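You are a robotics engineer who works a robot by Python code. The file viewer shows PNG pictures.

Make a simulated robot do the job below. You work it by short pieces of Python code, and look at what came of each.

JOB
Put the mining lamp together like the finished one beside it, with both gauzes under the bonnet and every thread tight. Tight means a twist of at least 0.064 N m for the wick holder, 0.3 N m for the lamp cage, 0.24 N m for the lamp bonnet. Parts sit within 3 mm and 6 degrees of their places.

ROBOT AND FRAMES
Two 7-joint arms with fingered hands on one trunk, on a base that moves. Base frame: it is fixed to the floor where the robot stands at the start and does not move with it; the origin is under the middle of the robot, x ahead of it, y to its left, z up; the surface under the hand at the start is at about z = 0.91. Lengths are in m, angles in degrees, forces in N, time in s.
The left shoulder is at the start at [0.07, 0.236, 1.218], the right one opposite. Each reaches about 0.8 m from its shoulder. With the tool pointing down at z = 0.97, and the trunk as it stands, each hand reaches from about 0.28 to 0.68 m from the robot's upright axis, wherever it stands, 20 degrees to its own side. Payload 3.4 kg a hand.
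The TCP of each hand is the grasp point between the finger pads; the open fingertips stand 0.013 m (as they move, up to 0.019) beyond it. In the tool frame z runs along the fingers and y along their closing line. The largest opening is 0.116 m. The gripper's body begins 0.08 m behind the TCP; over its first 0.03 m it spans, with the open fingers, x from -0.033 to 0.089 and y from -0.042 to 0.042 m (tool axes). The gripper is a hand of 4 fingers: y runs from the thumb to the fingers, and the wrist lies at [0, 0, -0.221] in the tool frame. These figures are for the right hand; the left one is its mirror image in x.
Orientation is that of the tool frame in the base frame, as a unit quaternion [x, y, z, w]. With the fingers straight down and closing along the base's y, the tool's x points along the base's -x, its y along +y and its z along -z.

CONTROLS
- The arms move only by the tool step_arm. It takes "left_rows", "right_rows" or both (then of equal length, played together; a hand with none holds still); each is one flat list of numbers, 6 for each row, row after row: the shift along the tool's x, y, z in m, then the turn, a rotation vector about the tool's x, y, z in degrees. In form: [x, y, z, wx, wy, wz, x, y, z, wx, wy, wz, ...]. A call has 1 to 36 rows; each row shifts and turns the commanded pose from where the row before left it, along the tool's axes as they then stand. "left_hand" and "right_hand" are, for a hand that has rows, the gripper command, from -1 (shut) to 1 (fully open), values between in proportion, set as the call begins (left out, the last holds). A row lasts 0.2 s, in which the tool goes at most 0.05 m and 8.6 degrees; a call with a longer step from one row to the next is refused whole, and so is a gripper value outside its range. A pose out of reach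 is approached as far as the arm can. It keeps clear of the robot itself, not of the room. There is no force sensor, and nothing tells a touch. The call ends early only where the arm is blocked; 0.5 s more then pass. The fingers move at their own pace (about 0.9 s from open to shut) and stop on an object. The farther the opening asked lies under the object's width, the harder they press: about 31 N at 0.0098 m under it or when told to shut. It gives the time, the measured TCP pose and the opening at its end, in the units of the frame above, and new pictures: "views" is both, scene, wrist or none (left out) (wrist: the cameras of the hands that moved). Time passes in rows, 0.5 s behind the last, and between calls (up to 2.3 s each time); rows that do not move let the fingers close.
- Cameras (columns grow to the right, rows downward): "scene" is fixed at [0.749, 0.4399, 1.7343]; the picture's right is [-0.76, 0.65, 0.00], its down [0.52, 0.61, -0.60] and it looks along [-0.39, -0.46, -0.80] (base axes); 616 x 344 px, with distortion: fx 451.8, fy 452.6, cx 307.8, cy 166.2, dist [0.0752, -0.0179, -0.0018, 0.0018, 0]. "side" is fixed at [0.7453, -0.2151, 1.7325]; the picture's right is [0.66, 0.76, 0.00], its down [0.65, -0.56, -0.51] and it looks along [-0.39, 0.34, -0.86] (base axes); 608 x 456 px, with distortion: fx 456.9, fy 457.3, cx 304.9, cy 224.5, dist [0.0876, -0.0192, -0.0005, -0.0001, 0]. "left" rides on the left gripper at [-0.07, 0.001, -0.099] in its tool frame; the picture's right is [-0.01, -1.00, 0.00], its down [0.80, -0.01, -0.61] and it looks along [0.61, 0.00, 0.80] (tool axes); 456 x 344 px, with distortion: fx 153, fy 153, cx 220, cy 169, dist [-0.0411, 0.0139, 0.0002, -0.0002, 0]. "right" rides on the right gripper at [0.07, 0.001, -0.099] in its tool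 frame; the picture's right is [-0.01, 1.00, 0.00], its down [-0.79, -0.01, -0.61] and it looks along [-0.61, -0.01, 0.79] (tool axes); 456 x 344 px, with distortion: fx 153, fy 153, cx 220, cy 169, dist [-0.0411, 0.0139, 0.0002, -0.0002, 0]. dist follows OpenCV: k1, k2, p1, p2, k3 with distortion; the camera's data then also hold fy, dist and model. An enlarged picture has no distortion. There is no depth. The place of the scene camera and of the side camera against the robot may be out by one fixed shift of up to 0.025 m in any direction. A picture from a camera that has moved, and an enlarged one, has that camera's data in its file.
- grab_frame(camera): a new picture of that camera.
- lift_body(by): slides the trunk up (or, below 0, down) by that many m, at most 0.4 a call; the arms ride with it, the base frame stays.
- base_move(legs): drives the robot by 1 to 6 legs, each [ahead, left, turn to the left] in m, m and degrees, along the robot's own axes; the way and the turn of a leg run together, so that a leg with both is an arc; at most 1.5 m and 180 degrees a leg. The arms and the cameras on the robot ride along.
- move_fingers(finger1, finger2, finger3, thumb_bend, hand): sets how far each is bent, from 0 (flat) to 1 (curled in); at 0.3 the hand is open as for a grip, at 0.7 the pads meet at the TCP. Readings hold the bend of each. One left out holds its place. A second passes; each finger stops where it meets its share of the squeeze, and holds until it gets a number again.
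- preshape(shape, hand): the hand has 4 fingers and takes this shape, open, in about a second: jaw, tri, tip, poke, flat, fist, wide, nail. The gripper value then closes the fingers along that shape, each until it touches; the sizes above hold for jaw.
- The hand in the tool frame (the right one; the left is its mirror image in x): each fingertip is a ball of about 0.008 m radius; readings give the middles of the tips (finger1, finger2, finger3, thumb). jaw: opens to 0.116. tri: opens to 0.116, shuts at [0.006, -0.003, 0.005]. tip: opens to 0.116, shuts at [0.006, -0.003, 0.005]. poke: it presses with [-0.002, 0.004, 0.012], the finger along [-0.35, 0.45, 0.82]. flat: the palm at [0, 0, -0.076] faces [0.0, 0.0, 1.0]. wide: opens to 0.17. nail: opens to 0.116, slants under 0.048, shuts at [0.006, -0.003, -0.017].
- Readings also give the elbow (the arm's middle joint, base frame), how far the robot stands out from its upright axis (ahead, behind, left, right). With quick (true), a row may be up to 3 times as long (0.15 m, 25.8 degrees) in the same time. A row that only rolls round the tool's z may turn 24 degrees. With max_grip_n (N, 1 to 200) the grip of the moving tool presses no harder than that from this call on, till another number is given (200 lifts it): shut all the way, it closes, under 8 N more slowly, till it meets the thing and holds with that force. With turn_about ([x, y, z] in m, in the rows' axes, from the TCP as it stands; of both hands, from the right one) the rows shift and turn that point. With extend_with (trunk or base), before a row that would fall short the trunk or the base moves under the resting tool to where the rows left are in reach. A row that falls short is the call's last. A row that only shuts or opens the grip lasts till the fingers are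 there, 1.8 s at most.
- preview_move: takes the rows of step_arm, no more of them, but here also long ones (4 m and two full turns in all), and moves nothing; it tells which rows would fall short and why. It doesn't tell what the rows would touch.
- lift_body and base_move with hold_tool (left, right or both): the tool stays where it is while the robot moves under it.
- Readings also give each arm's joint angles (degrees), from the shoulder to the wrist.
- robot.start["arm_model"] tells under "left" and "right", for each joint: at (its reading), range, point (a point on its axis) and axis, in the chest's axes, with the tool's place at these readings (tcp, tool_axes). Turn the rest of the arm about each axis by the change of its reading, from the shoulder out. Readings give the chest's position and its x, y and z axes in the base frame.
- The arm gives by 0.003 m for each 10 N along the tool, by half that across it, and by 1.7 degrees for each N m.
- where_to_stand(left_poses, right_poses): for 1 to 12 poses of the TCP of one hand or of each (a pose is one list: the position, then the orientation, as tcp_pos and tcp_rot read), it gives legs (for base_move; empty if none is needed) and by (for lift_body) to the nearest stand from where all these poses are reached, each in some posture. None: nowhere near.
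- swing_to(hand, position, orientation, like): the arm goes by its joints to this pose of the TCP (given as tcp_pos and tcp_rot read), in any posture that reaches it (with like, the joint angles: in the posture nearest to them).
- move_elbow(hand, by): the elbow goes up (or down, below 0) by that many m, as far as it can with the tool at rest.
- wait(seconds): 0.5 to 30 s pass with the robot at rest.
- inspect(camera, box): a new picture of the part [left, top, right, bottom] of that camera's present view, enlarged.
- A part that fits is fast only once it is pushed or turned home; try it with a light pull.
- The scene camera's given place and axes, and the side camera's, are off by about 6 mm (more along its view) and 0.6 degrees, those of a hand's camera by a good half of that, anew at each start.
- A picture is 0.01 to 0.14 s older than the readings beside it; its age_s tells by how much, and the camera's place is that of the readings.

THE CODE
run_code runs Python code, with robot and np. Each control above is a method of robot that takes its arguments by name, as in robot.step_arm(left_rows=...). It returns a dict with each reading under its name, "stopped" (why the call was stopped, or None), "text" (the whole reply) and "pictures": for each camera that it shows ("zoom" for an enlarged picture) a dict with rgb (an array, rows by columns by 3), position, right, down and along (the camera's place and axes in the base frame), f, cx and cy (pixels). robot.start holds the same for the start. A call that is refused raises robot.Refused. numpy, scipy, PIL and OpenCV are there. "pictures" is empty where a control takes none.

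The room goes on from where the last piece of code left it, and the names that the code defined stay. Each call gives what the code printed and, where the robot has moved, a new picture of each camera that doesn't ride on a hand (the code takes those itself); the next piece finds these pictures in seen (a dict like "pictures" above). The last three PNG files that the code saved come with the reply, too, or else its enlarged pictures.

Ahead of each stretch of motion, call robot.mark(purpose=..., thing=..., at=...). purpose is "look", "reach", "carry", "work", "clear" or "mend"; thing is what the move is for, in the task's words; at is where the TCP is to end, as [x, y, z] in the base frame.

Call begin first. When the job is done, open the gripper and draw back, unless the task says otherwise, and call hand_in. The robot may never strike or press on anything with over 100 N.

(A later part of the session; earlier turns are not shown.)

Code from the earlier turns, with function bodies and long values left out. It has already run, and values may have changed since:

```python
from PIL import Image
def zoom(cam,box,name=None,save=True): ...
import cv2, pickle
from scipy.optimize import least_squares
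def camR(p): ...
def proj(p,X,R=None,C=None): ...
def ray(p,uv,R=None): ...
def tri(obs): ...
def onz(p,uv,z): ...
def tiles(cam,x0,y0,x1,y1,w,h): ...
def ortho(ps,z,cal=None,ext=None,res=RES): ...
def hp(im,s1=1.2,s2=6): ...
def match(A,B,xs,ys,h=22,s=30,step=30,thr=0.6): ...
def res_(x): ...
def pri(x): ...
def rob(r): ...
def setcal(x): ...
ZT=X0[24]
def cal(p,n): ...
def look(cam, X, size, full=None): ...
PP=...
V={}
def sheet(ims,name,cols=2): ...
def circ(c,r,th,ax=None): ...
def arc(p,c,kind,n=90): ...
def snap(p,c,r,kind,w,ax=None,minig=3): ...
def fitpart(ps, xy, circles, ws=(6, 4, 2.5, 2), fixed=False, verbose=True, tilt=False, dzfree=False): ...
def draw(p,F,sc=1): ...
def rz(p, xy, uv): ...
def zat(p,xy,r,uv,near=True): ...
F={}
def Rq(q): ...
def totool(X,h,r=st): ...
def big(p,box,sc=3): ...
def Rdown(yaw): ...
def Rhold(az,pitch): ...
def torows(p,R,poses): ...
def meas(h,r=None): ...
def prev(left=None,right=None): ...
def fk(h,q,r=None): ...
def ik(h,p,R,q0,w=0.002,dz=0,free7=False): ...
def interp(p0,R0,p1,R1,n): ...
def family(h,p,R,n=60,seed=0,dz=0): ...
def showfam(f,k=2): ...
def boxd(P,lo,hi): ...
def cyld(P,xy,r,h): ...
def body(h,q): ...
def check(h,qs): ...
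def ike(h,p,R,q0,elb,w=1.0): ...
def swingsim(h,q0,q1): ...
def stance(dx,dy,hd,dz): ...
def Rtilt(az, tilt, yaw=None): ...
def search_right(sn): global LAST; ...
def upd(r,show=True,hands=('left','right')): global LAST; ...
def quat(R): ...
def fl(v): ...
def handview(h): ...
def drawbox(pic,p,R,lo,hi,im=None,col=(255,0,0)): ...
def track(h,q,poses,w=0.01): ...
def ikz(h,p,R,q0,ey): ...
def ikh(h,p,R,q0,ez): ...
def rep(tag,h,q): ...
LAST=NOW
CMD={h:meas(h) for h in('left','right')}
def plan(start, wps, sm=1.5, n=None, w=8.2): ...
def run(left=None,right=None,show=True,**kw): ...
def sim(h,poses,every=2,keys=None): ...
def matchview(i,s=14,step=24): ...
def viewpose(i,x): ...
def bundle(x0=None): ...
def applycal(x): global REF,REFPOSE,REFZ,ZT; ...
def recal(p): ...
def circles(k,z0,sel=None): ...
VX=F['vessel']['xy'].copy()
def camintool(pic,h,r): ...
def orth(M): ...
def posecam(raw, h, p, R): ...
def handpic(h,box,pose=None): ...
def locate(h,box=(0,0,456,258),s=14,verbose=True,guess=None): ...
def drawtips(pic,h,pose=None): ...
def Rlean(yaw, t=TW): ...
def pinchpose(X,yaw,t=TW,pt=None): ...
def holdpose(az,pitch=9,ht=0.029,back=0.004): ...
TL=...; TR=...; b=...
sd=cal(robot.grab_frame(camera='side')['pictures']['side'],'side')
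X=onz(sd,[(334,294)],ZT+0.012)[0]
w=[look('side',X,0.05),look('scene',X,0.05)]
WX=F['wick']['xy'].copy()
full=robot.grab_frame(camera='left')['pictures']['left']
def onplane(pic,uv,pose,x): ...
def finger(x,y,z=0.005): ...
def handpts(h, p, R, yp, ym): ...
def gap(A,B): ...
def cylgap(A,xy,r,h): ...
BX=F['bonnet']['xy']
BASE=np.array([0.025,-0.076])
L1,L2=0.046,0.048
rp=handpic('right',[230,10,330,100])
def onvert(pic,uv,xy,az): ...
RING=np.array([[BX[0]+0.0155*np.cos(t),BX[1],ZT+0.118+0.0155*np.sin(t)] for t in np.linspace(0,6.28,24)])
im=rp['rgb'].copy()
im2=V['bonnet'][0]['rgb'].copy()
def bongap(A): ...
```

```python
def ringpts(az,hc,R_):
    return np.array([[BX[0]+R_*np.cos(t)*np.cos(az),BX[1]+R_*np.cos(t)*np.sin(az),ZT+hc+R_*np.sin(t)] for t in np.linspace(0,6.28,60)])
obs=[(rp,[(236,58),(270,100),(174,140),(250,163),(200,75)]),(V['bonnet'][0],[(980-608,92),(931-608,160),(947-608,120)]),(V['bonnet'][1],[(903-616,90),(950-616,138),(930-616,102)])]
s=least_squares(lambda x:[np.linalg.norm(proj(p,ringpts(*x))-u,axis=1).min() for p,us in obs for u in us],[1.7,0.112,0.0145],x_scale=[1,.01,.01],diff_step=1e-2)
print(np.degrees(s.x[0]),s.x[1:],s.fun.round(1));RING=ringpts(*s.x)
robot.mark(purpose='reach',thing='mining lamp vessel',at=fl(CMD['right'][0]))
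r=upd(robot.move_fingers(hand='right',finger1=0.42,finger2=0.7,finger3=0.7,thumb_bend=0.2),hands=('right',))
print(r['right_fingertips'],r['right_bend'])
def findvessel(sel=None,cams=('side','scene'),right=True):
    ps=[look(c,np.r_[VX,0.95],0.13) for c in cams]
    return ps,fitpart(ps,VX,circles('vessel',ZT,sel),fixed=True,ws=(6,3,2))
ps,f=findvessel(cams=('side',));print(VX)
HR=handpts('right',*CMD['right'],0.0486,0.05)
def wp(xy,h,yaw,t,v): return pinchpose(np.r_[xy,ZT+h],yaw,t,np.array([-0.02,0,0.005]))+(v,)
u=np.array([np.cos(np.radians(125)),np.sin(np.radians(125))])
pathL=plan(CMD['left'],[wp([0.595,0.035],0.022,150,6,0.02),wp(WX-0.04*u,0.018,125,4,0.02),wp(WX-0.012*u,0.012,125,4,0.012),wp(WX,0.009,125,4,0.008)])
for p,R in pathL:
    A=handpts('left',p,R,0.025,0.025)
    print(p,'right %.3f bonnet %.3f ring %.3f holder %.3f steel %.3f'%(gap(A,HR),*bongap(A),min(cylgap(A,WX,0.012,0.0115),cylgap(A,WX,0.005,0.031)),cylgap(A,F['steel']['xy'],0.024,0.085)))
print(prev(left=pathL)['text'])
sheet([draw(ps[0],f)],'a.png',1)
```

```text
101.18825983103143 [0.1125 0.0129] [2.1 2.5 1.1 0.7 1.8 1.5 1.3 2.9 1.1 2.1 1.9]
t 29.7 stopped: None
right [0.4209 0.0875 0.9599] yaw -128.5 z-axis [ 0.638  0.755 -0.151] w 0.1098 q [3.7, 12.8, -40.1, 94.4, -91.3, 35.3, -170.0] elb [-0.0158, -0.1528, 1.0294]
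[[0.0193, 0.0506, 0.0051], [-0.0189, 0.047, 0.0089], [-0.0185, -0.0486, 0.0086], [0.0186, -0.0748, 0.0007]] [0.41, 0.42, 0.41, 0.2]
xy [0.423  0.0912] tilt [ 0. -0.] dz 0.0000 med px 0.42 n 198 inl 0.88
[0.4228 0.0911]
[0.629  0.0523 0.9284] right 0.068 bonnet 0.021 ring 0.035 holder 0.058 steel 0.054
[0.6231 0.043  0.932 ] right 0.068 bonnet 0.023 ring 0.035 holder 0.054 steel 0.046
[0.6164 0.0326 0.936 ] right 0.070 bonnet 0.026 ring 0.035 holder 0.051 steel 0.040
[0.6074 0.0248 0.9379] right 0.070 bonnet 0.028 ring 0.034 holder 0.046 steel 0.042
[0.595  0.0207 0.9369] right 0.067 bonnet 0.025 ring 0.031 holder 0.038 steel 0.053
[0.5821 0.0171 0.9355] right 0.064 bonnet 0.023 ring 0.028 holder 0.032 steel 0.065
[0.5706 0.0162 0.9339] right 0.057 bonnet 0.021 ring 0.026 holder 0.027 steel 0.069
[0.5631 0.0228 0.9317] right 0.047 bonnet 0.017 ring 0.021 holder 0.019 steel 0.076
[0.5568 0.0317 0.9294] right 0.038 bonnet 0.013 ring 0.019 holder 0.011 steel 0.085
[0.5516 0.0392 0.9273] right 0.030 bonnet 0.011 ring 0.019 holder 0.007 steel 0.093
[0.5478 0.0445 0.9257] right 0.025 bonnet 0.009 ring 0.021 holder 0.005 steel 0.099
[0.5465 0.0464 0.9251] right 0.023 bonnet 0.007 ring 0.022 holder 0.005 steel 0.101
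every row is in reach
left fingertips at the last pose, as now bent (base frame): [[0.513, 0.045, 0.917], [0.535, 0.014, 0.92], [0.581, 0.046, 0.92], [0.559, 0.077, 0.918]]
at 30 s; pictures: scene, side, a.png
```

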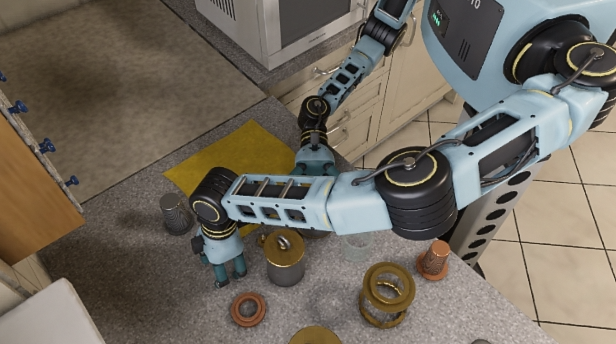

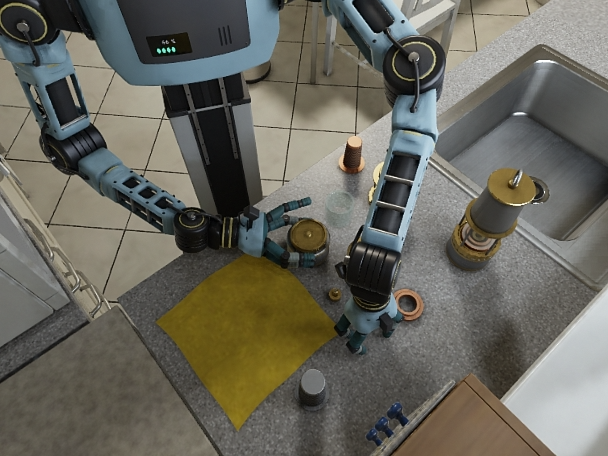

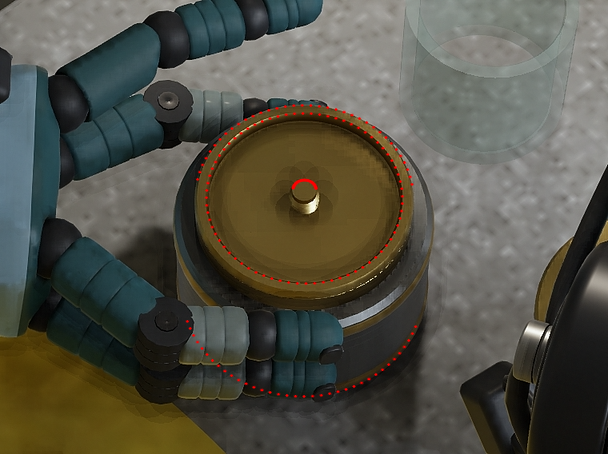

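```python
pathL=plan(CMD['left'],[wp([0.595,0.035],0.022,150,6,0.02),wp(WX-0.04*u,0.018,125,4,0.02),wp(WX-0.012*u,0.013,125,4,0.012),wp(WX,0.0098,125,4,0.008)])
robot.mark(purpose='mend',thing='wick holder',at=fl(pathL[-1][0]))
r=run(left=pathL,left_hand=-0.42)
print(r['left_fingertips'])
TL=locate('left')
a=handpic('left',[165,105,275,188],TL)
f=fitpart([a],WX,circles('wick',ZT),fixed=True,ws=(10,6,3,2))
print('holder in tool',TL[1].T@(np.r_[f['xy'],ZT+0.0095]-TL[0]),'pinch height',(TL[0]+TL[1]@np.array([-0.019,0,0.005]))[2]-ZT)
c=look('side',np.r_[WX,0.93],0.1)
sheet([draw(a,f),drawtips(c,'left',TL)],'a.png')
```

```text
t 32.5 stopped: None
left [0.5464 0.0454 0.9252] yaw 125.1 z-axis [ 0.045 -0.061 -0.997] w 0.034 q [85.3, 28.7, -110.4, 78.8, -91.7, 62.9, 111.5] elb [0.4373, 0.3228, 1.2648]
  left meas-cmd mm [-0.1 -1.  -0.7] deg [ 0.07  0.35 -0.07]
[[-0.0189, 0.0241, 0.0039], [0.0192, 0.0257, 0.0055], [0.0183, -0.0254, 0.0042], [-0.0189, -0.0252, 0.0038]]
locate left n 106 [0.5466 0.0457 0.9257] true-meas mm [0.2 0.3 0.5] true-cmd mm [ 0.1 -0.7 -0.2] deg [-0.19 -0.45  0.05]
xy [0.5355 0.0621] tilt [0. 0.] dz 0.0000 med px 0.65 n 136 inl 0.66
holder in tool [-0.0202 -0.0003  0.0049] pinch height 0.009525702776767453
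at 32 s; pictures: scene, side, a.png
```

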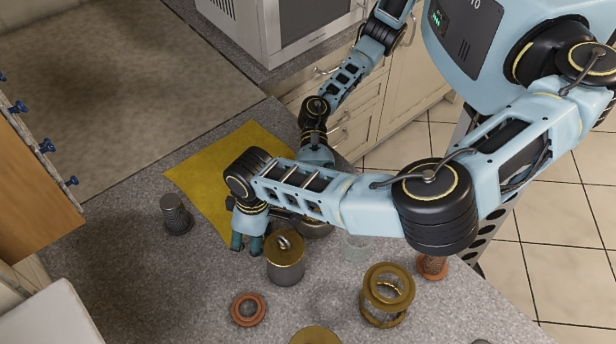

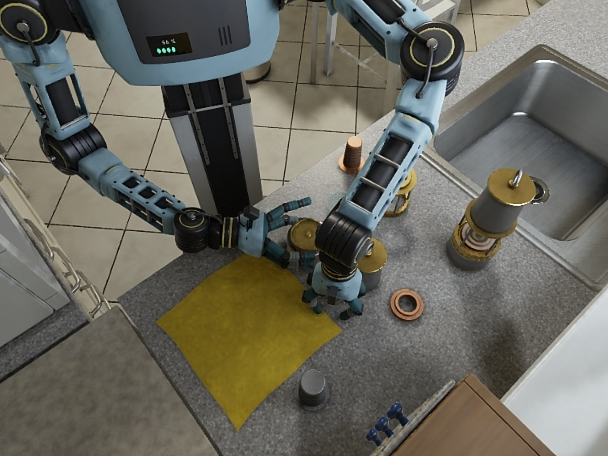

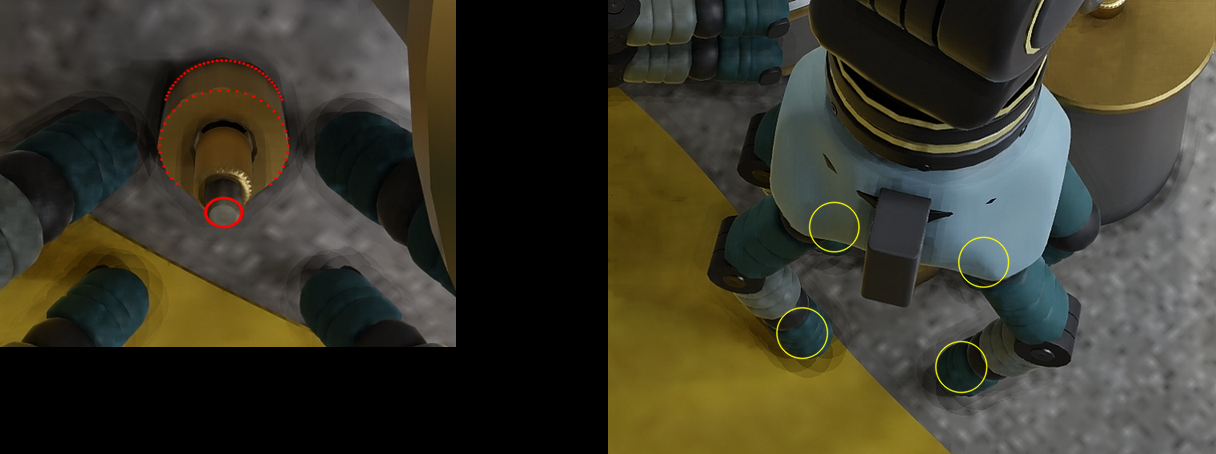

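```python
CMD['left']=(TL[0],CMD['left'][1])
def hold_rows(h,n=1): return [CMD[h]]*n
p,R=CMD['left']
robot.mark(purpose='reach',thing='wick holder',at=fl(p-[0,0,0.0012]))
run(left=[(p+R@np.array([-0.0008,0,0])-[0,0,0.0012],R)],show=False)
r=run(left=hold_rows('left'),left_hand=-1,max_grip_n=16)
print(r['left_fingertips'],r['left_bend'])
a=handpic('left',[165,105,275,188])
f=fitpart([a],WX,circles('wick',ZT),fixed=True,ws=(10,6,3,2),tilt=True,dzfree=True)
sheet([draw(a,f,2)],'a.png',1)
```

```text
t 33.7 stopped: None
left [0.5467 0.0466 0.9254] yaw 125.1 z-axis [ 0.043 -0.056 -0.998] w 0.0195 q [85.4, 28.8, -110.4, 78.8, -91.6, 63.1, 111.4] elb [0.4373, 0.3228, 1.2648]
  left meas-cmd mm [0.5 0.2 1. ] deg [ 0.17  0.05 -0.07]
[[-0.0182, 0.0199, 0.0055], [0.0187, 0.0158, 0.0055], [0.0188, -0.016, 0.0057], [-0.0186, -0.0175, 0.0048]] [0.62, 0.65, 0.65, 0.63]
xy [0.5351 0.0616] tilt [ 0.09 -0.12] dz 0.0002 med px 0.51 n 159 inl 0.85
at 34 s; pictures: scene, side, a.png
```

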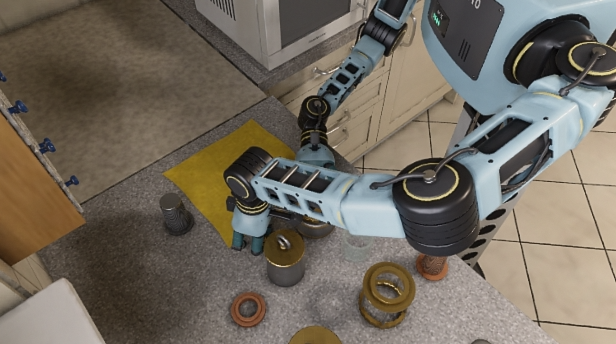

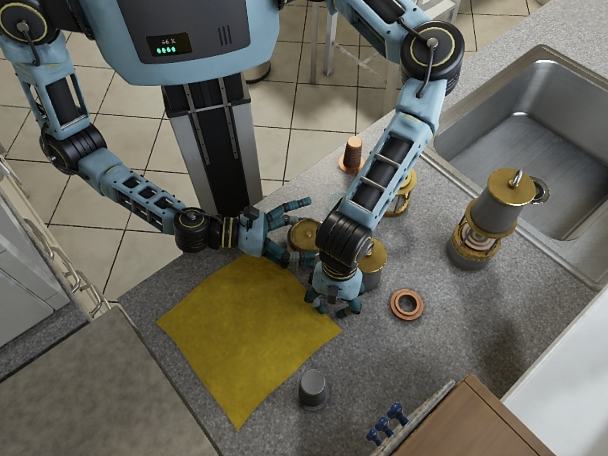

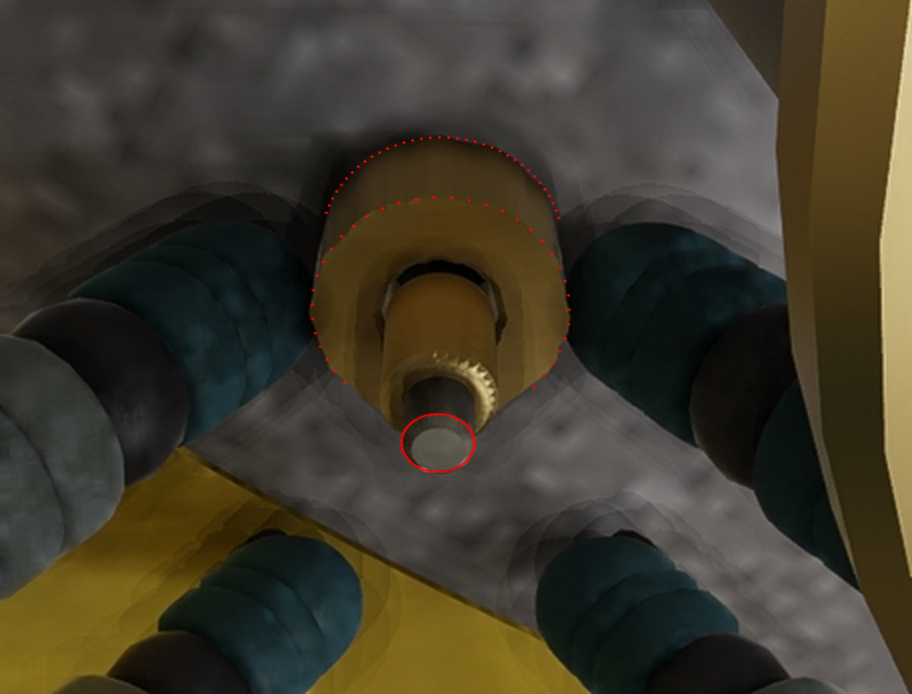

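```python
p,R=CMD['left']
HOLD=R.T@(np.r_[f['xy'],ZT]-p);print(HOLD)   # holder's underside centre in the tool frame
def wpose(xy,h,yaw,t=4):
    R=Rlean(yaw,t);return np.r_[xy,ZT+h]-R@HOLD,R
VX=np.array([0.4230,0.0912])
pathL=plan(CMD['left'],[wpose(WX-0.004*u,0.012,125)+(0.01,),wpose(WX+[0.004,-0.018],0.05,127)+(0.025,),wpose(WX+[-0.01,-0.015],0.115,135)+(0.035,),wpose(VX+[0.015,-0.003],0.115,155)+(0.035,),wpose(VX,0.082,155)+(0.02,)])
for p,R in pathL:
    A=handpts('left',p,R,0.017,0.019)
    print(p,'right %.3f bonnet %.3f ring %.3f vessel %.3f'%(gap(A,HR),*bongap(A),cylgap(A,VX,0.036,0.063)))
pv=prev(left=pathL);print(pv['text'])
if 'every row is in reach' in pv['text']:
    robot.mark(purpose='carry',thing='wick holder',at=fl(pathL[-1][0]))
    r=run(left=pathL)
    r=upd(robot.move_fingers(hand='right',finger1=0.18,thumb_bend=0.18),False)
    print(r['right_fingertips'],r['right_bend'])
    TL=locate('left');TR=locate('right')
    a=handpic('left',[140,70,300,190],TL);b=handpic('right',[160,70,280,160],TR)
    sheet([cv2.resize(x['rgb'],None,fx=1.5,fy=1.5) for x in(a,b)],'a.png')
```

```text
[-0.0199  0.0003  0.0134]
[0.5468 0.0457 0.9276] right 0.024 bonnet 0.008 ring 0.022 vessel 0.044
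[0.5485 0.0428 0.9385] right 0.025 bonnet 0.010 ring 0.023 vessel 0.047
[0.55   0.0356 0.9587] right 0.032 bonnet 0.017 ring 0.033 vessel 0.056
[0.5485 0.0311 0.9856] right 0.045 bonnet 0.023 ring 0.040 vessel 0.068
[0.5426 0.0329 1.0184] right 0.053 bonnet 0.030 ring 0.040 vessel 0.075
[0.5262 0.0414 1.0378] right 0.052 bonnet 0.034 ring 0.038 vessel 0.073
[0.4972 0.0573 1.0394] right 0.039 bonnet 0.035 ring 0.040 vessel 0.058
[0.4681 0.0733 1.0387] right 0.040 bonnet 0.039 ring 0.043 vessel 0.052
[0.4505 0.0814 1.0286] right 0.030 bonnet 0.038 ring 0.048 vessel 0.042
[0.443  0.083  1.0125] right 0.014 bonnet 0.034 ring 0.049 vessel 0.025
[0.4403 0.0835 1.0064] right 0.009 bonnet 0.033 ring 0.050 vessel 0.019
every row is in reach
left fingertips at the last pose, as now bent (base frame): [[0.415, 0.073, 0.999], [0.451, 0.061, 1.001], [0.465, 0.09, 1.001], [0.431, 0.108, 0.999]]
t 36.4 stopped: None
left [0.4404 0.0844 1.0052] yaw 155.1 z-axis [ 0.066 -0.035 -0.997] w 0.0 q [96.5, 41.7, -110.5, 115.0, -96.7, 71.9, 163.9] elb [0.4356, 0.3826, 1.3163]
  left meas-cmd mm [ 0.1  0.9 -1.2] deg [-0.22  0.28 -0.05]
[[0.0194, 0.0679, 0.0028], [-0.0189, 0.047, 0.0089], [-0.0185, -0.0486, 0.0086], [0.0195, -0.0767, 0.0002]] [0.28, 0.43, 0.41, 0.16]
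locate left n 595 [0.4394 0.0847 1.0048] true-meas mm [-0.9  0.4 -0.4] true-cmd mm [-0.9  1.2 -1.6] deg [-0.17 -0.17 -0.06]
locate right n 475 [0.4203 0.0869 0.9592] true-meas mm [-0.6 -0.6 -0.7] true-cmd mm [-0.1 -0.1 -0.1] deg [-0.08  0.07  0.08]
at 37 s; pictures: scene, side, a.png
```

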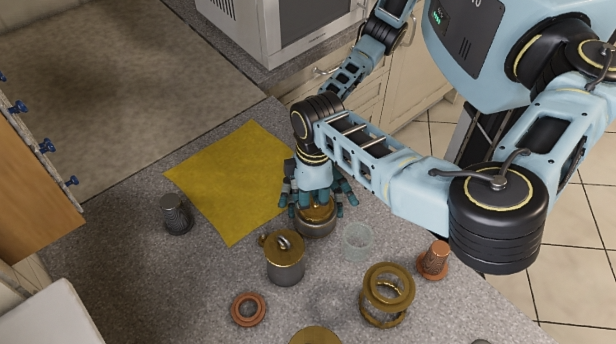

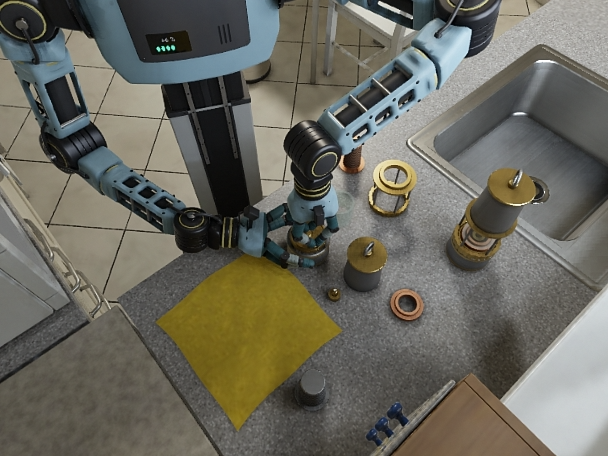

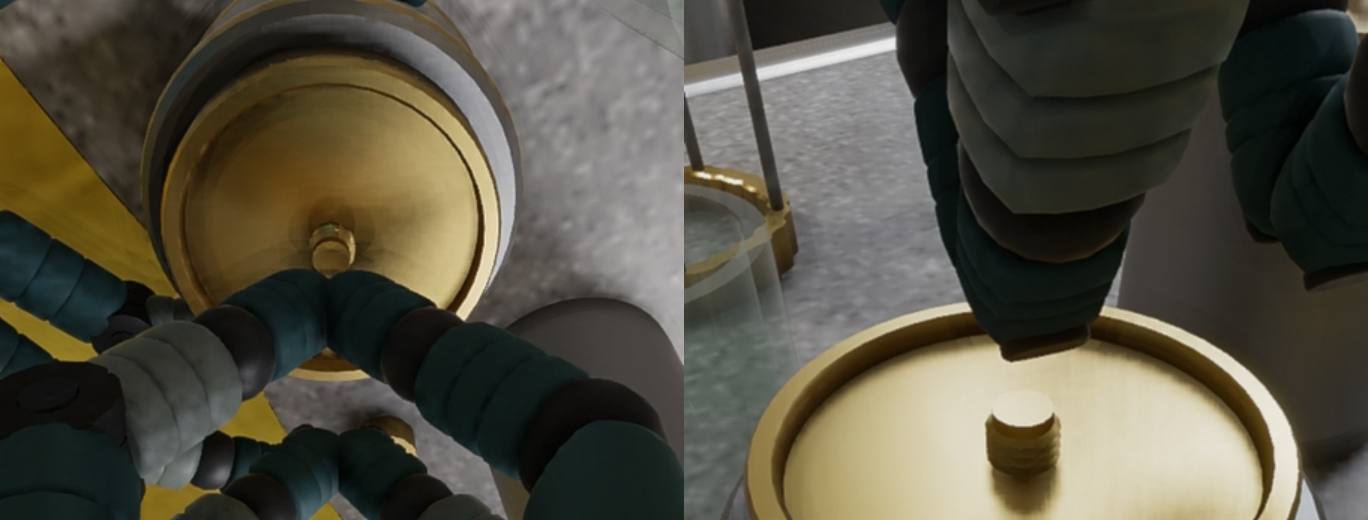

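```python
CMD['left']=(TL[0],CMD['left'][1])
w=[look('side',np.r_[WX,0.92],0.05),look('scene',np.r_[WX,0.92],0.05)]
print('was',WX);fw=fitpart(w[:1],WX,circles('wick',ZT),fixed=True,ws=(12,6,3,2))
print(LAST['left_fingertips'],LAST['left_bend'])
p,R=TL
c=look('side',p+R@np.array([0,0,0.0]),0.05);d=look('scene',p+R@np.array([0,0,0.0]),0.05)
sheet([draw(w[0],fw),drawtips(c,'left',TL),cv2.resize(drawtips(handpic('right',[180,60,300,150],TR),'left',TL),None,fx=1.3,fy=1.3),cv2.resize(drawtips(handpic('left',[175,115,265,183],TL),'left',TL),None,fx=1.3,fy=1.3)],'a.png')
Image.fromarray(big(d,(200,70,420,270),4)).save('b.png')
```

```text
was [0.5353 0.0625]
xy [0.5343 0.0619] tilt [-0.  0.] dz 0.0000 med px 0.27 n 158 inl 0.92
[[-0.019, 0.0064, 0.0043], [0.019, 0.0049, 0.0051], [0.0197, -0.0043, 0.005], [-0.0196, -0.0023, 0.0044]] [0.71, 0.71, 0.71, 0.7]
at 37 s; pictures: a.png, b.png
```

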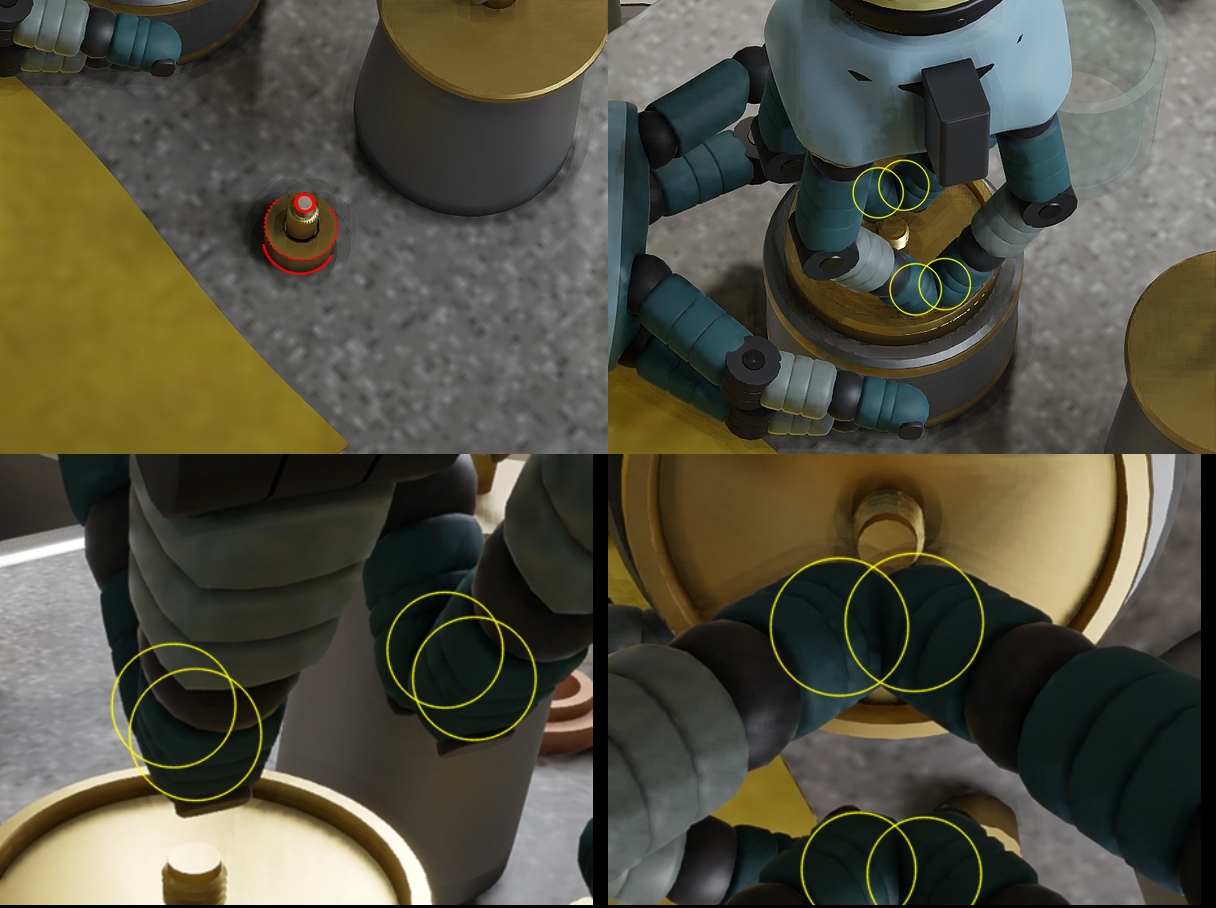

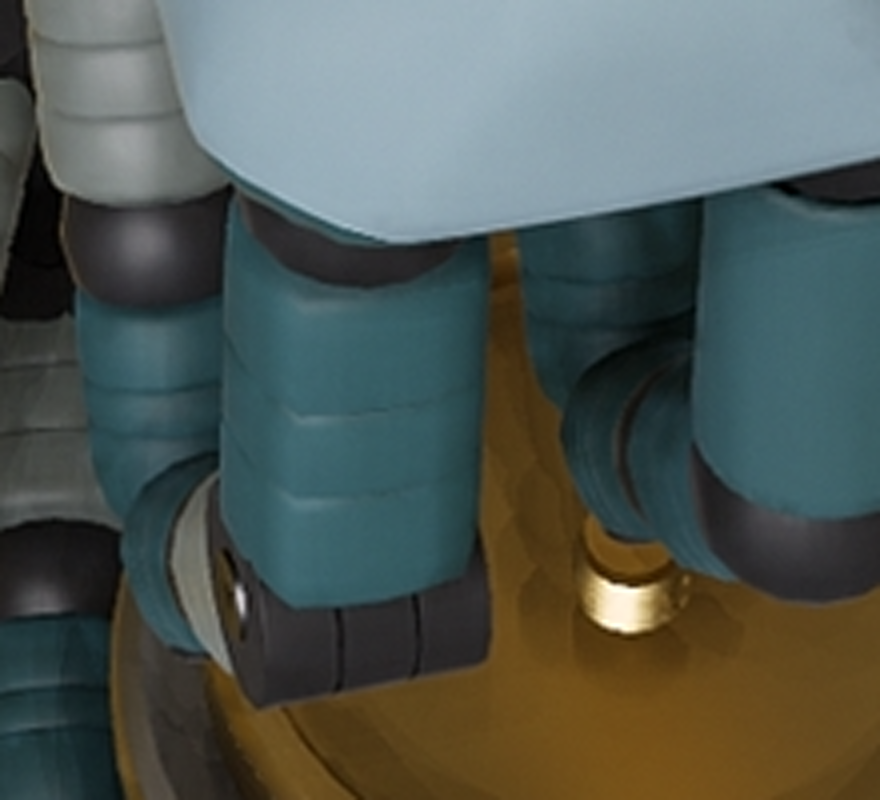

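```python
WX=fw['xy'].copy()
robot.mark(purpose='mend',thing='wick holder',at=fl(wp(WX,0.0085,125,4,0)[0]))
r=upd(robot.move_fingers(hand='right',finger1=0.42),False);print(r['right_fingertips'],r['right_bend'])
def wp(xy,h,yaw,t,v): return pinchpose(np.r_[xy,ZT+h],yaw,t,np.array([-0.019,0,0.005]))+(v,)
pathL=plan(CMD['left'],[wp(VX+[0.02,-0.005],0.125,152,4,0.03),wp(WX+[-0.008,-0.018],0.122,133,4,0.04),wp(WX+[0.006,-0.018],0.06,126,4,0.035),wp(WX-0.005*u,0.025,125,4,0.02),wp(WX,0.0088,125,4,0.008)])
mins=[]
for p,R in pathL:
    A=handpts('left',p,R,0.025,0.025)
    mins.append([gap(A,HR),*bongap(A),cylgap(A,VX,0.036,0.063),min(cylgap(A,WX,0.012,0.0115),cylgap(A,WX,0.005,0.031))])
print(np.min(mins,0))
r=run(left=pathL,left_hand=-0.42)
print(r['left_fingertips'])
TL=locate('left')
a=handpic('left',[165,105,275,188],TL)
f=fitpart([a],WX,circles('wick',ZT),fixed=True,ws=(10,6,3,2))
print('holder in tool',TL[1].T@(np.r_[f['xy'],ZT+0.0085]-TL[0]),'pinch height',(TL[0]+TL[1]@np.array([-0.019,0,0.005]))[2]-ZT)
b=handpic('right',[270,120,360,188])
sheet([draw(dict(a,rgb=drawtips(a,'left',TL)),f,1.5),cv2.resize(drawtips(b,'left',TL),None,fx=1.5,fy=1.5)],'a.png')
```

```text
[[0.0186, 0.0552, 0.0048], [-0.0189, 0.047, 0.0089], [-0.0185, -0.0486, 0.0086], [0.0195, -0.0767, 0.0002]] [0.38, 0.43, 0.41, 0.16]
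[0.0125 0.0058 0.0228 0.0253 0.005 ]
t 41.0 stopped: None
left [0.5458 0.0455 0.9253] yaw 125.2 z-axis [ 0.034 -0.06  -0.998] w 0.0336 q [85.3, 28.7, -110.4, 78.4, -90.9, 63.0, 110.9] elb [0.4381, 0.325, 1.2669]
  left meas-cmd mm [ 0.9 -1.1  0.5] deg [-0.39 -0.05 -0.19]
[[-0.0189, 0.0244, 0.0052], [0.0189, 0.0251, 0.0047], [0.0184, -0.0243, 0.0044], [-0.0188, -0.0248, 0.0051]]
locate left n 110 [0.5456 0.0463 0.9268] true-meas mm [-0.2  0.8  1.5] true-cmd mm [ 0.7 -0.4  1.9] deg [-0.17  0.21  0.19]
xy [0.5345 0.0615] tilt [0. 0.] dz 0.0000 med px 0.44 n 144 inl 0.80
holder in tool [-0.0194  0.0003  0.0072] pinch height 0.010731968226364463
at 41 s; pictures: scene, side, a.png
```

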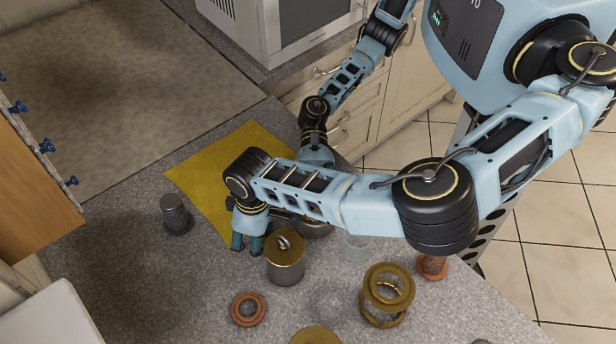

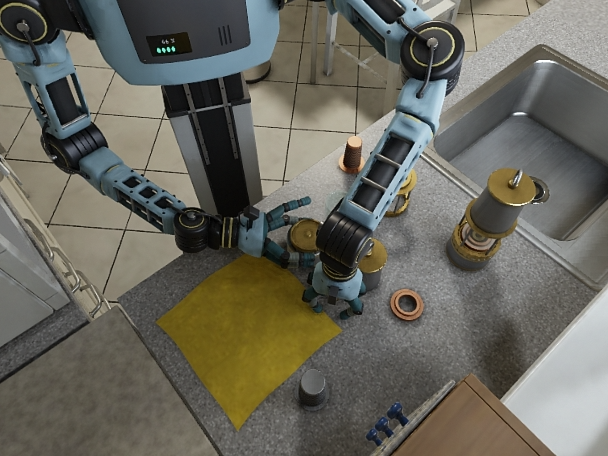

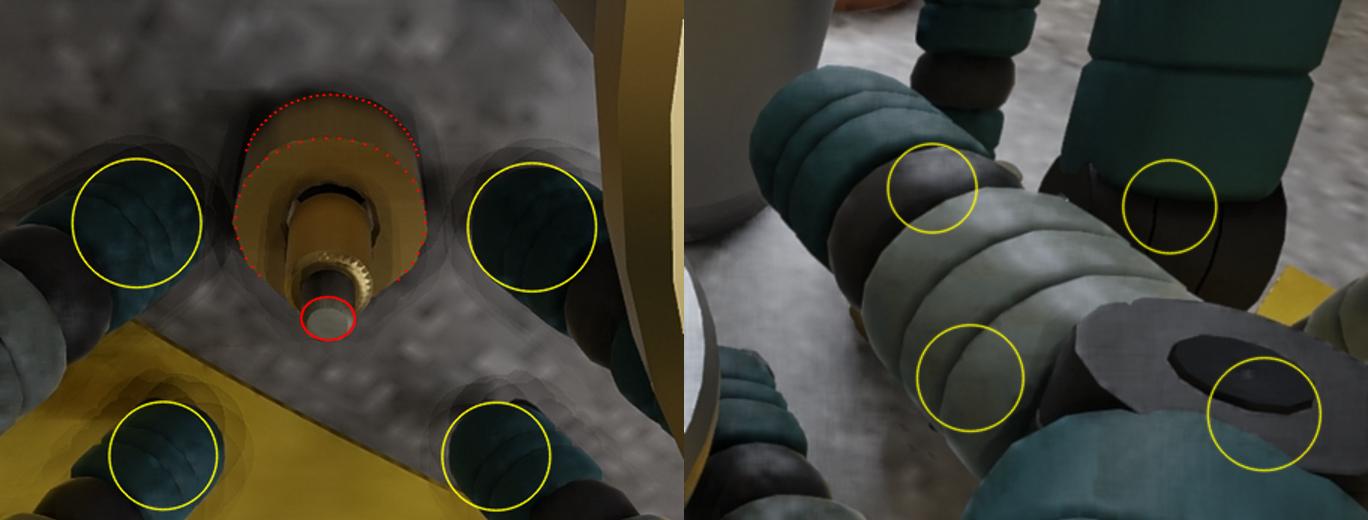

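```python
CMD['left']=(TL[0],CMD['left'][1]);p,R=CMD['left']
robot.mark(purpose='mend',thing='wick holder',at=fl(p-[0,0,0.003]))
r=run(left=[(p-[0,0,0.003],R)])
print(r['left_fingertips'])
TL=locate('left')
print('pinch height',(TL[0]+TL[1]@np.array([-0.019,0,0.005]))[2]-ZT)
a=handpic('left',[165,105,275,188],TL)
f=fitpart([a],WX,circles('wick',ZT),fixed=True,ws=(10,6,3,2),dzfree=True)
c=look('side',TL[0],0.05)
sheet([draw(dict(a,rgb=drawtips(a,'left',TL)),f,1.5),cv2.resize(c['rgb'],None,fx=1.2,fy=1.2)],'a.png')
```

```text
t 41.4 stopped: None
left [0.5457 0.0453 0.925 ] yaw 125.2 z-axis [ 0.035 -0.059 -0.998] w 0.0338 q [85.2, 28.5, -110.4, 78.2, -91.0, 63.0, 110.9] elb [0.4358, 0.3197, 1.2662]
  left meas-cmd mm [ 0.1 -1.   1.2] deg [-0.29 -0.1  -0.19]
[[-0.0189, 0.0244, 0.0052], [0.0189, 0.0251, 0.0047], [0.0184, -0.0243, 0.0044], [-0.0188, -0.0248, 0.0051]]
locate left n 106 [0.5458 0.0465 0.9257] true-meas mm [0.1 1.2 0.7] true-cmd mm [0.2 0.2 1.9] deg [-0.16  0.16  0.21]
pinch height 0.009619580043013554
xy [0.534  0.0622] tilt [ 0. -0.] dz 0.0012 med px 0.56 n 161 inl 0.78
at 41 s; pictures: scene, side, a.png
```

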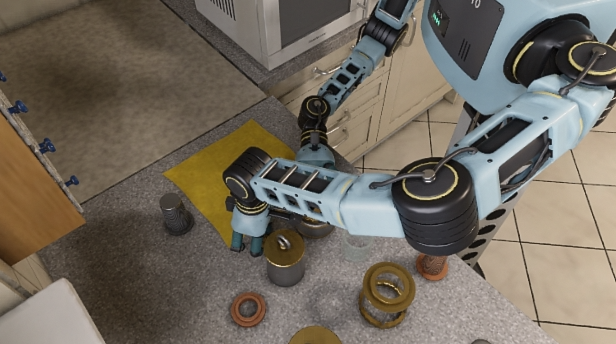

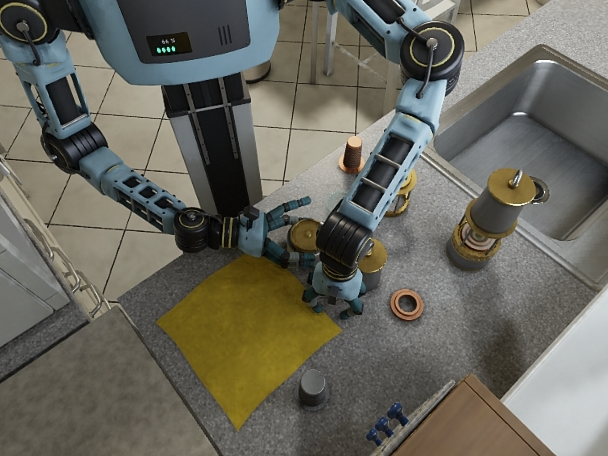

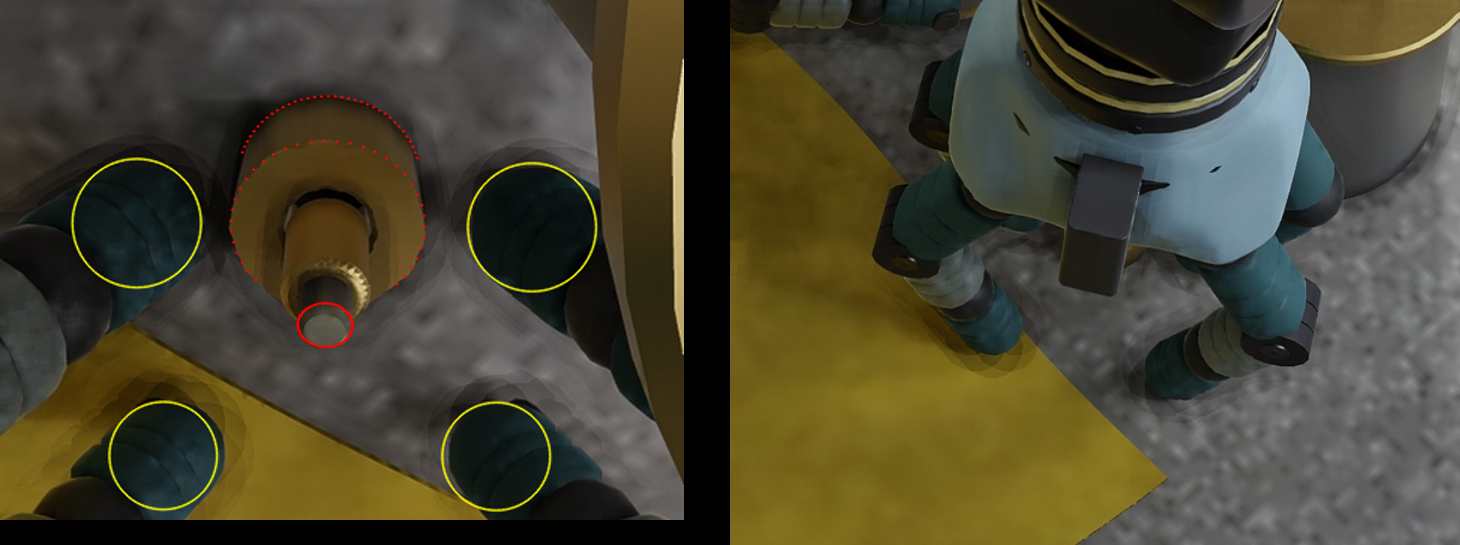

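```python
r=run(left=hold_rows('left'),left_hand=-1,max_grip_n=5)
print(r['left_fingertips'],r['left_bend'])
a0=handpic('left',[165,105,275,188],TL)
p,R=CMD['left']
robot.mark(purpose='carry',thing='wick holder',at=fl(p+[0,0,0.016]))
r=run(left=[(p+[0,0,0.003],R),(p+[0.0005,-0.001,0.009],R),(p+[0.001,-0.002,0.016],R)])
print(r['left_fingertips'],r['left_bend'])
TL=locate('left')
a=handpic('left',[165,105,275,188],TL)
sheet([cv2.resize(x['rgb'],None,fx=1.5,fy=1.5) for x in(a0,a)],'a.png')
```

```text
t 42.2 stopped: None
left [0.5464 0.0449 0.9251] yaw 125.3 z-axis [ 0.034 -0.06  -0.998] w 0.0182 q [85.1, 28.4, -110.3, 77.9, -90.7, 63.2, 110.7] elb [0.437, 0.3238, 1.2639]
  left meas-cmd mm [ 0.8 -1.4  1.3] deg [-0.38 -0.05 -0.35]
[[-0.0191, 0.02, 0.0059], [0.0196, 0.0159, 0.0042], [0.0187, -0.016, 0.0042], [-0.0185, -0.0184, 0.005]] [0.62, 0.64, 0.64, 0.64]
t 43.5 stopped: None
left [0.5475 0.0437 0.9384] yaw 125.2 z-axis [ 0.034 -0.06  -0.998] w 0.0061 q [86.5, 29.0, -109.7, 79.2, -90.3, 64.4, 111.0] elb [0.4386, 0.3233, 1.2758]
  left meas-cmd mm [ 0.9 -0.6 -1.4] deg [-0.39 -0.05 -0.19]
[[-0.0196, 0.0128, 0.0039], [0.0187, 0.0069, 0.0058], [0.0196, -0.0063, 0.0045], [-0.0187, -0.0137, 0.0051]] [0.67, 0.7, 0.7, 0.66]
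locate left n 116 [0.5468 0.0445 0.9388] true-meas mm [-0.7  0.8  0.4] true-cmd mm [ 0.2  0.2 -0.9] deg [-0.22  0.17  0.19]
at 44 s; pictures: scene, side, a.png
```

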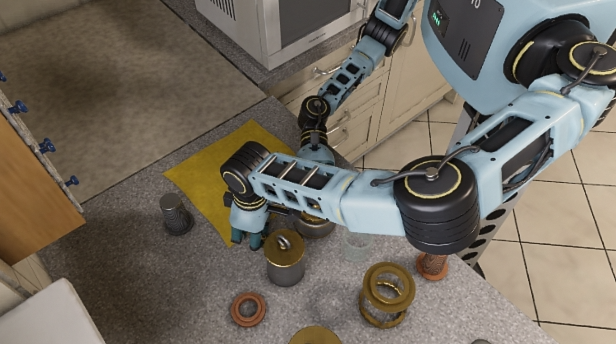

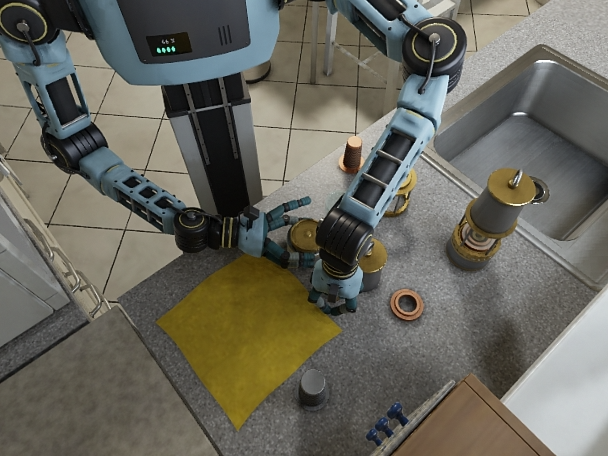

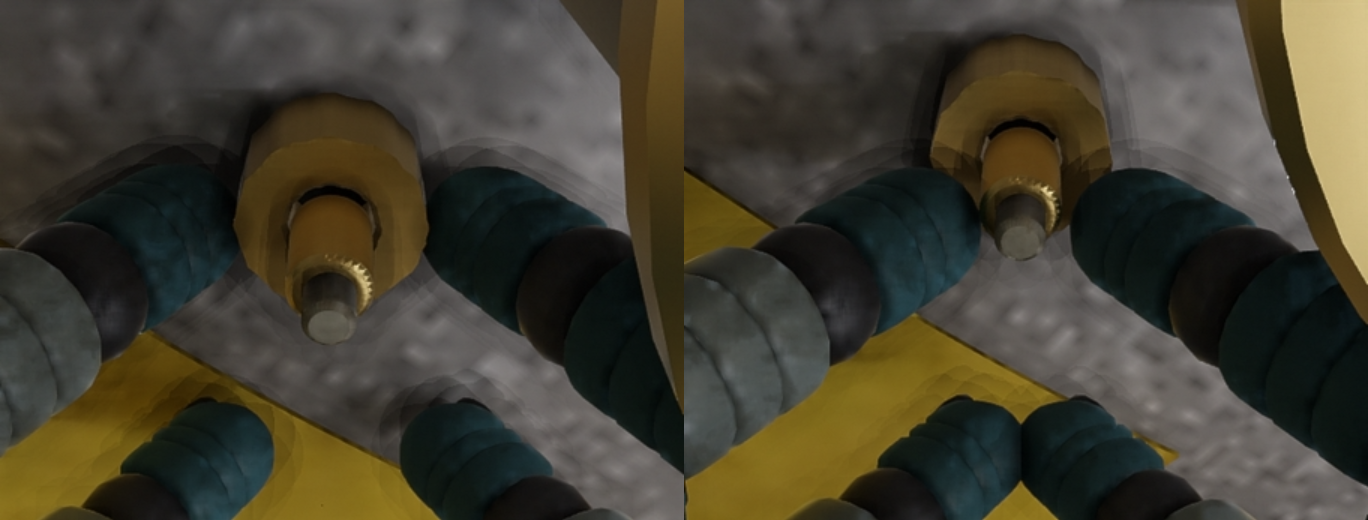

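```python
f=fitpart([a],WX,circles('wick',ZT),fixed=True,ws=(14,8,4,2),dzfree=True,tilt=True)
print('pinch height',(TL[0]+TL[1]@np.array([-0.019,0,0.005]))[2]-ZT)
c=look('scene',np.r_[WX,0.925],0.05);d=look('side',np.r_[WX,0.925],0.05);e_=handpic('right',[270,110,360,178])
sheet([draw(dict(a,rgb=drawtips(a,'left',TL)),f,1.3),d['rgb'],c['rgb'],e_['rgb']],'a.png')
w0=V['wick'][0]
Image.fromarray(np.hstack([big(w0,(265,160,375,270),5),big(V['wick'][1],(265,135,375,245),5)])).save('b.png')
fin=handpic('right',[200,10,257,95])
Image.fromarray(cv2.resize(fin['rgb'],None,fx=2,fy=2,interpolation=cv2.INTER_CUBIC)).save('c.png')
```

```text
xy [0.5339 0.0635] tilt [-0.64 -0.88] dz 0.0027 med px 0.34 n 148 inl 0.83
pinch height 0.02277778607738945
at 44 s; pictures: a.png, b.png, c.png
```

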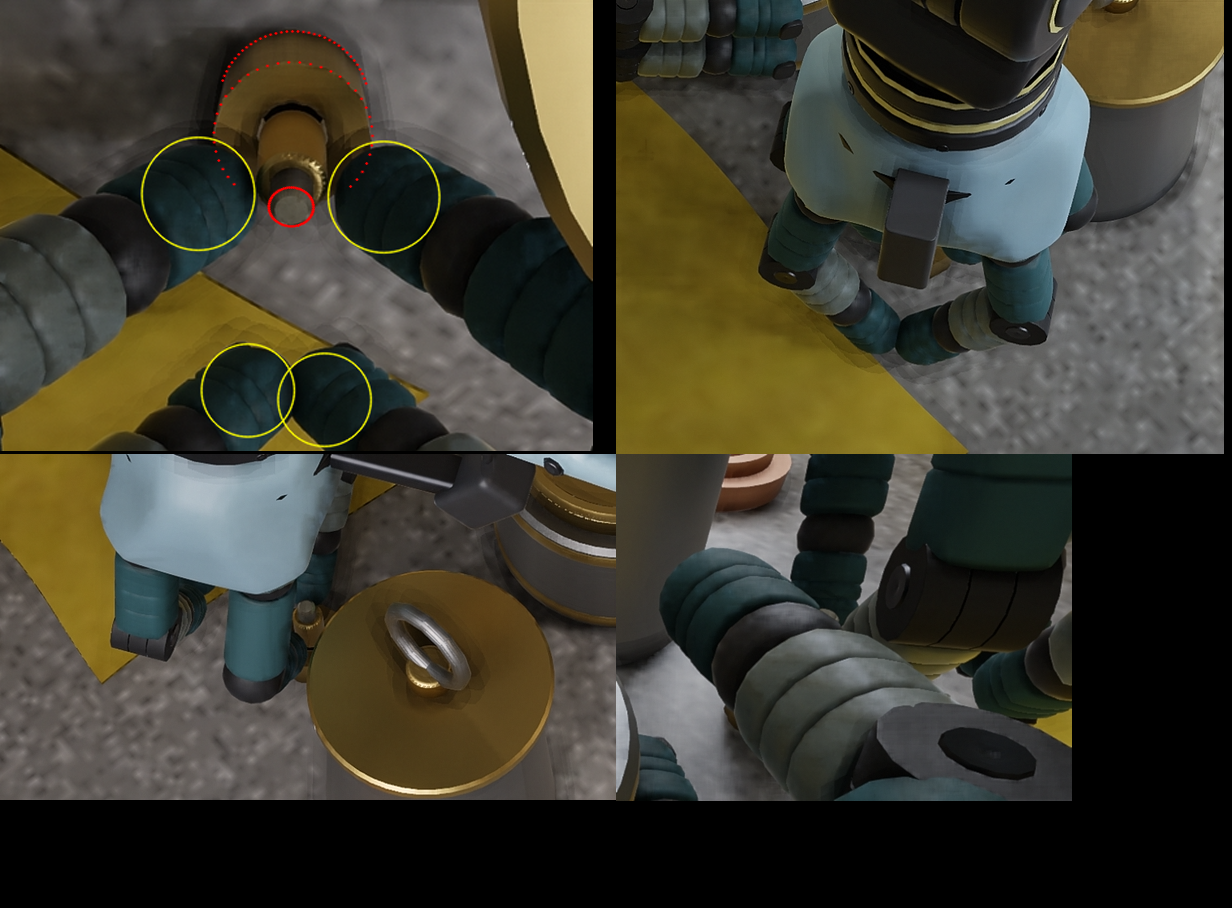

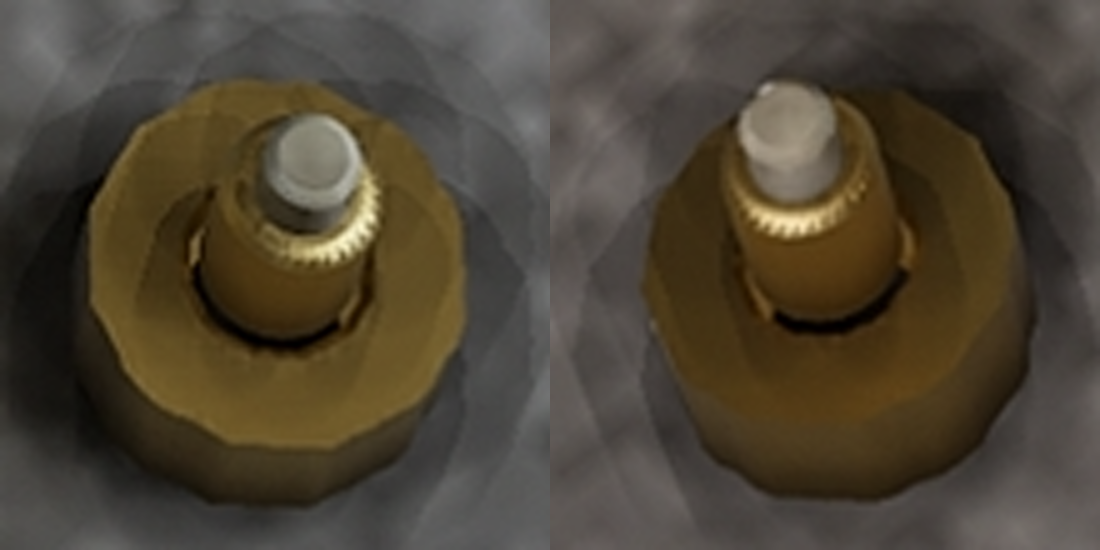

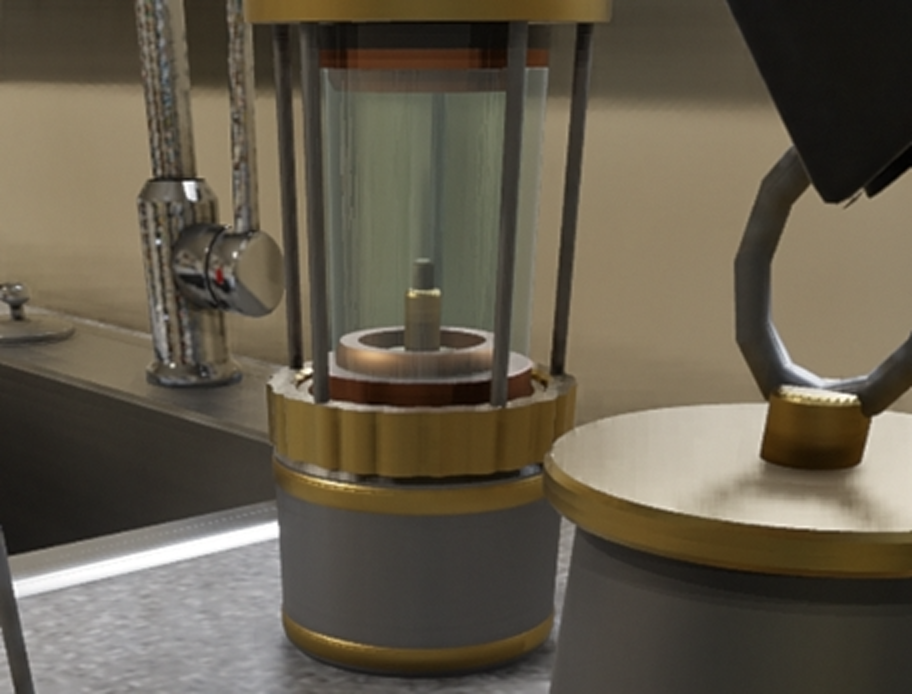

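```python
ff=fitpart([a,c],WX,[(ZT+0.0306,0.0029,'all')],ws=(8,4,2,2))
Image.fromarray(np.hstack([big(c,(270,120,350,220),6),cv2.resize(big(a,(170,10,280,190),3),(367,600))])).save('a.png')
X,e=tri([(a,(224.5,159)),(c,(307,155))]);print(X,X[2]-ZT,e)
fx=F['fin']['xy']
fin=handpic('right',[200,10,257,95])
for nm,r_,uv in [('wick top',0.003,(424/2,260/2)),('tube top',0.0048,(424/2,291/2)),('spigot top',0.0227,(424/2,350/2)),('ring top',0.0308,(424/2,381/2)),('knurl top',0.0436,(424/2,407/2)),('knurl bottom',0.0436,(424/2,476/2)),('glass top',0.03,(424/2,68/2)),('cu top',0.03,(424/2,49/2)),('plate low',0.0436,(424/2,23/2)),('base',0.042,(424/2,674/2))]:
    d_=ray(fin,uv)[0];t=(np.linalg.norm(fx+[0.0025,0]-fin['position'][:2])-r_)/np.linalg.norm(d_[:2]);print(nm,round((fin['position'][2]+t*d_[2]-ZT)*1e3,1))
print(robot.grab_frame(camera='left')['pictures']['left']['age_s'])
```

```text
xy [0.5348 0.0625] tilt [ 0. -0.] dz -0.0000 med px 0.29 n 161 inl 0.78
   z 0.9417 (h 32.0) dia 4.7 all
[0.5346 0.0633 0.9412] 0.0314570585796724 [0.0005, 0.0005]
wick top 92.4
tube top 86.2
spigot top 76.2
ring top 70.8
knurl top 67.4
knurl bottom 52.4
glass top 128.4
cu top 131.4
plate low 135.4
base 2.1
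0.134
at 44 s; pictures: a.png
```

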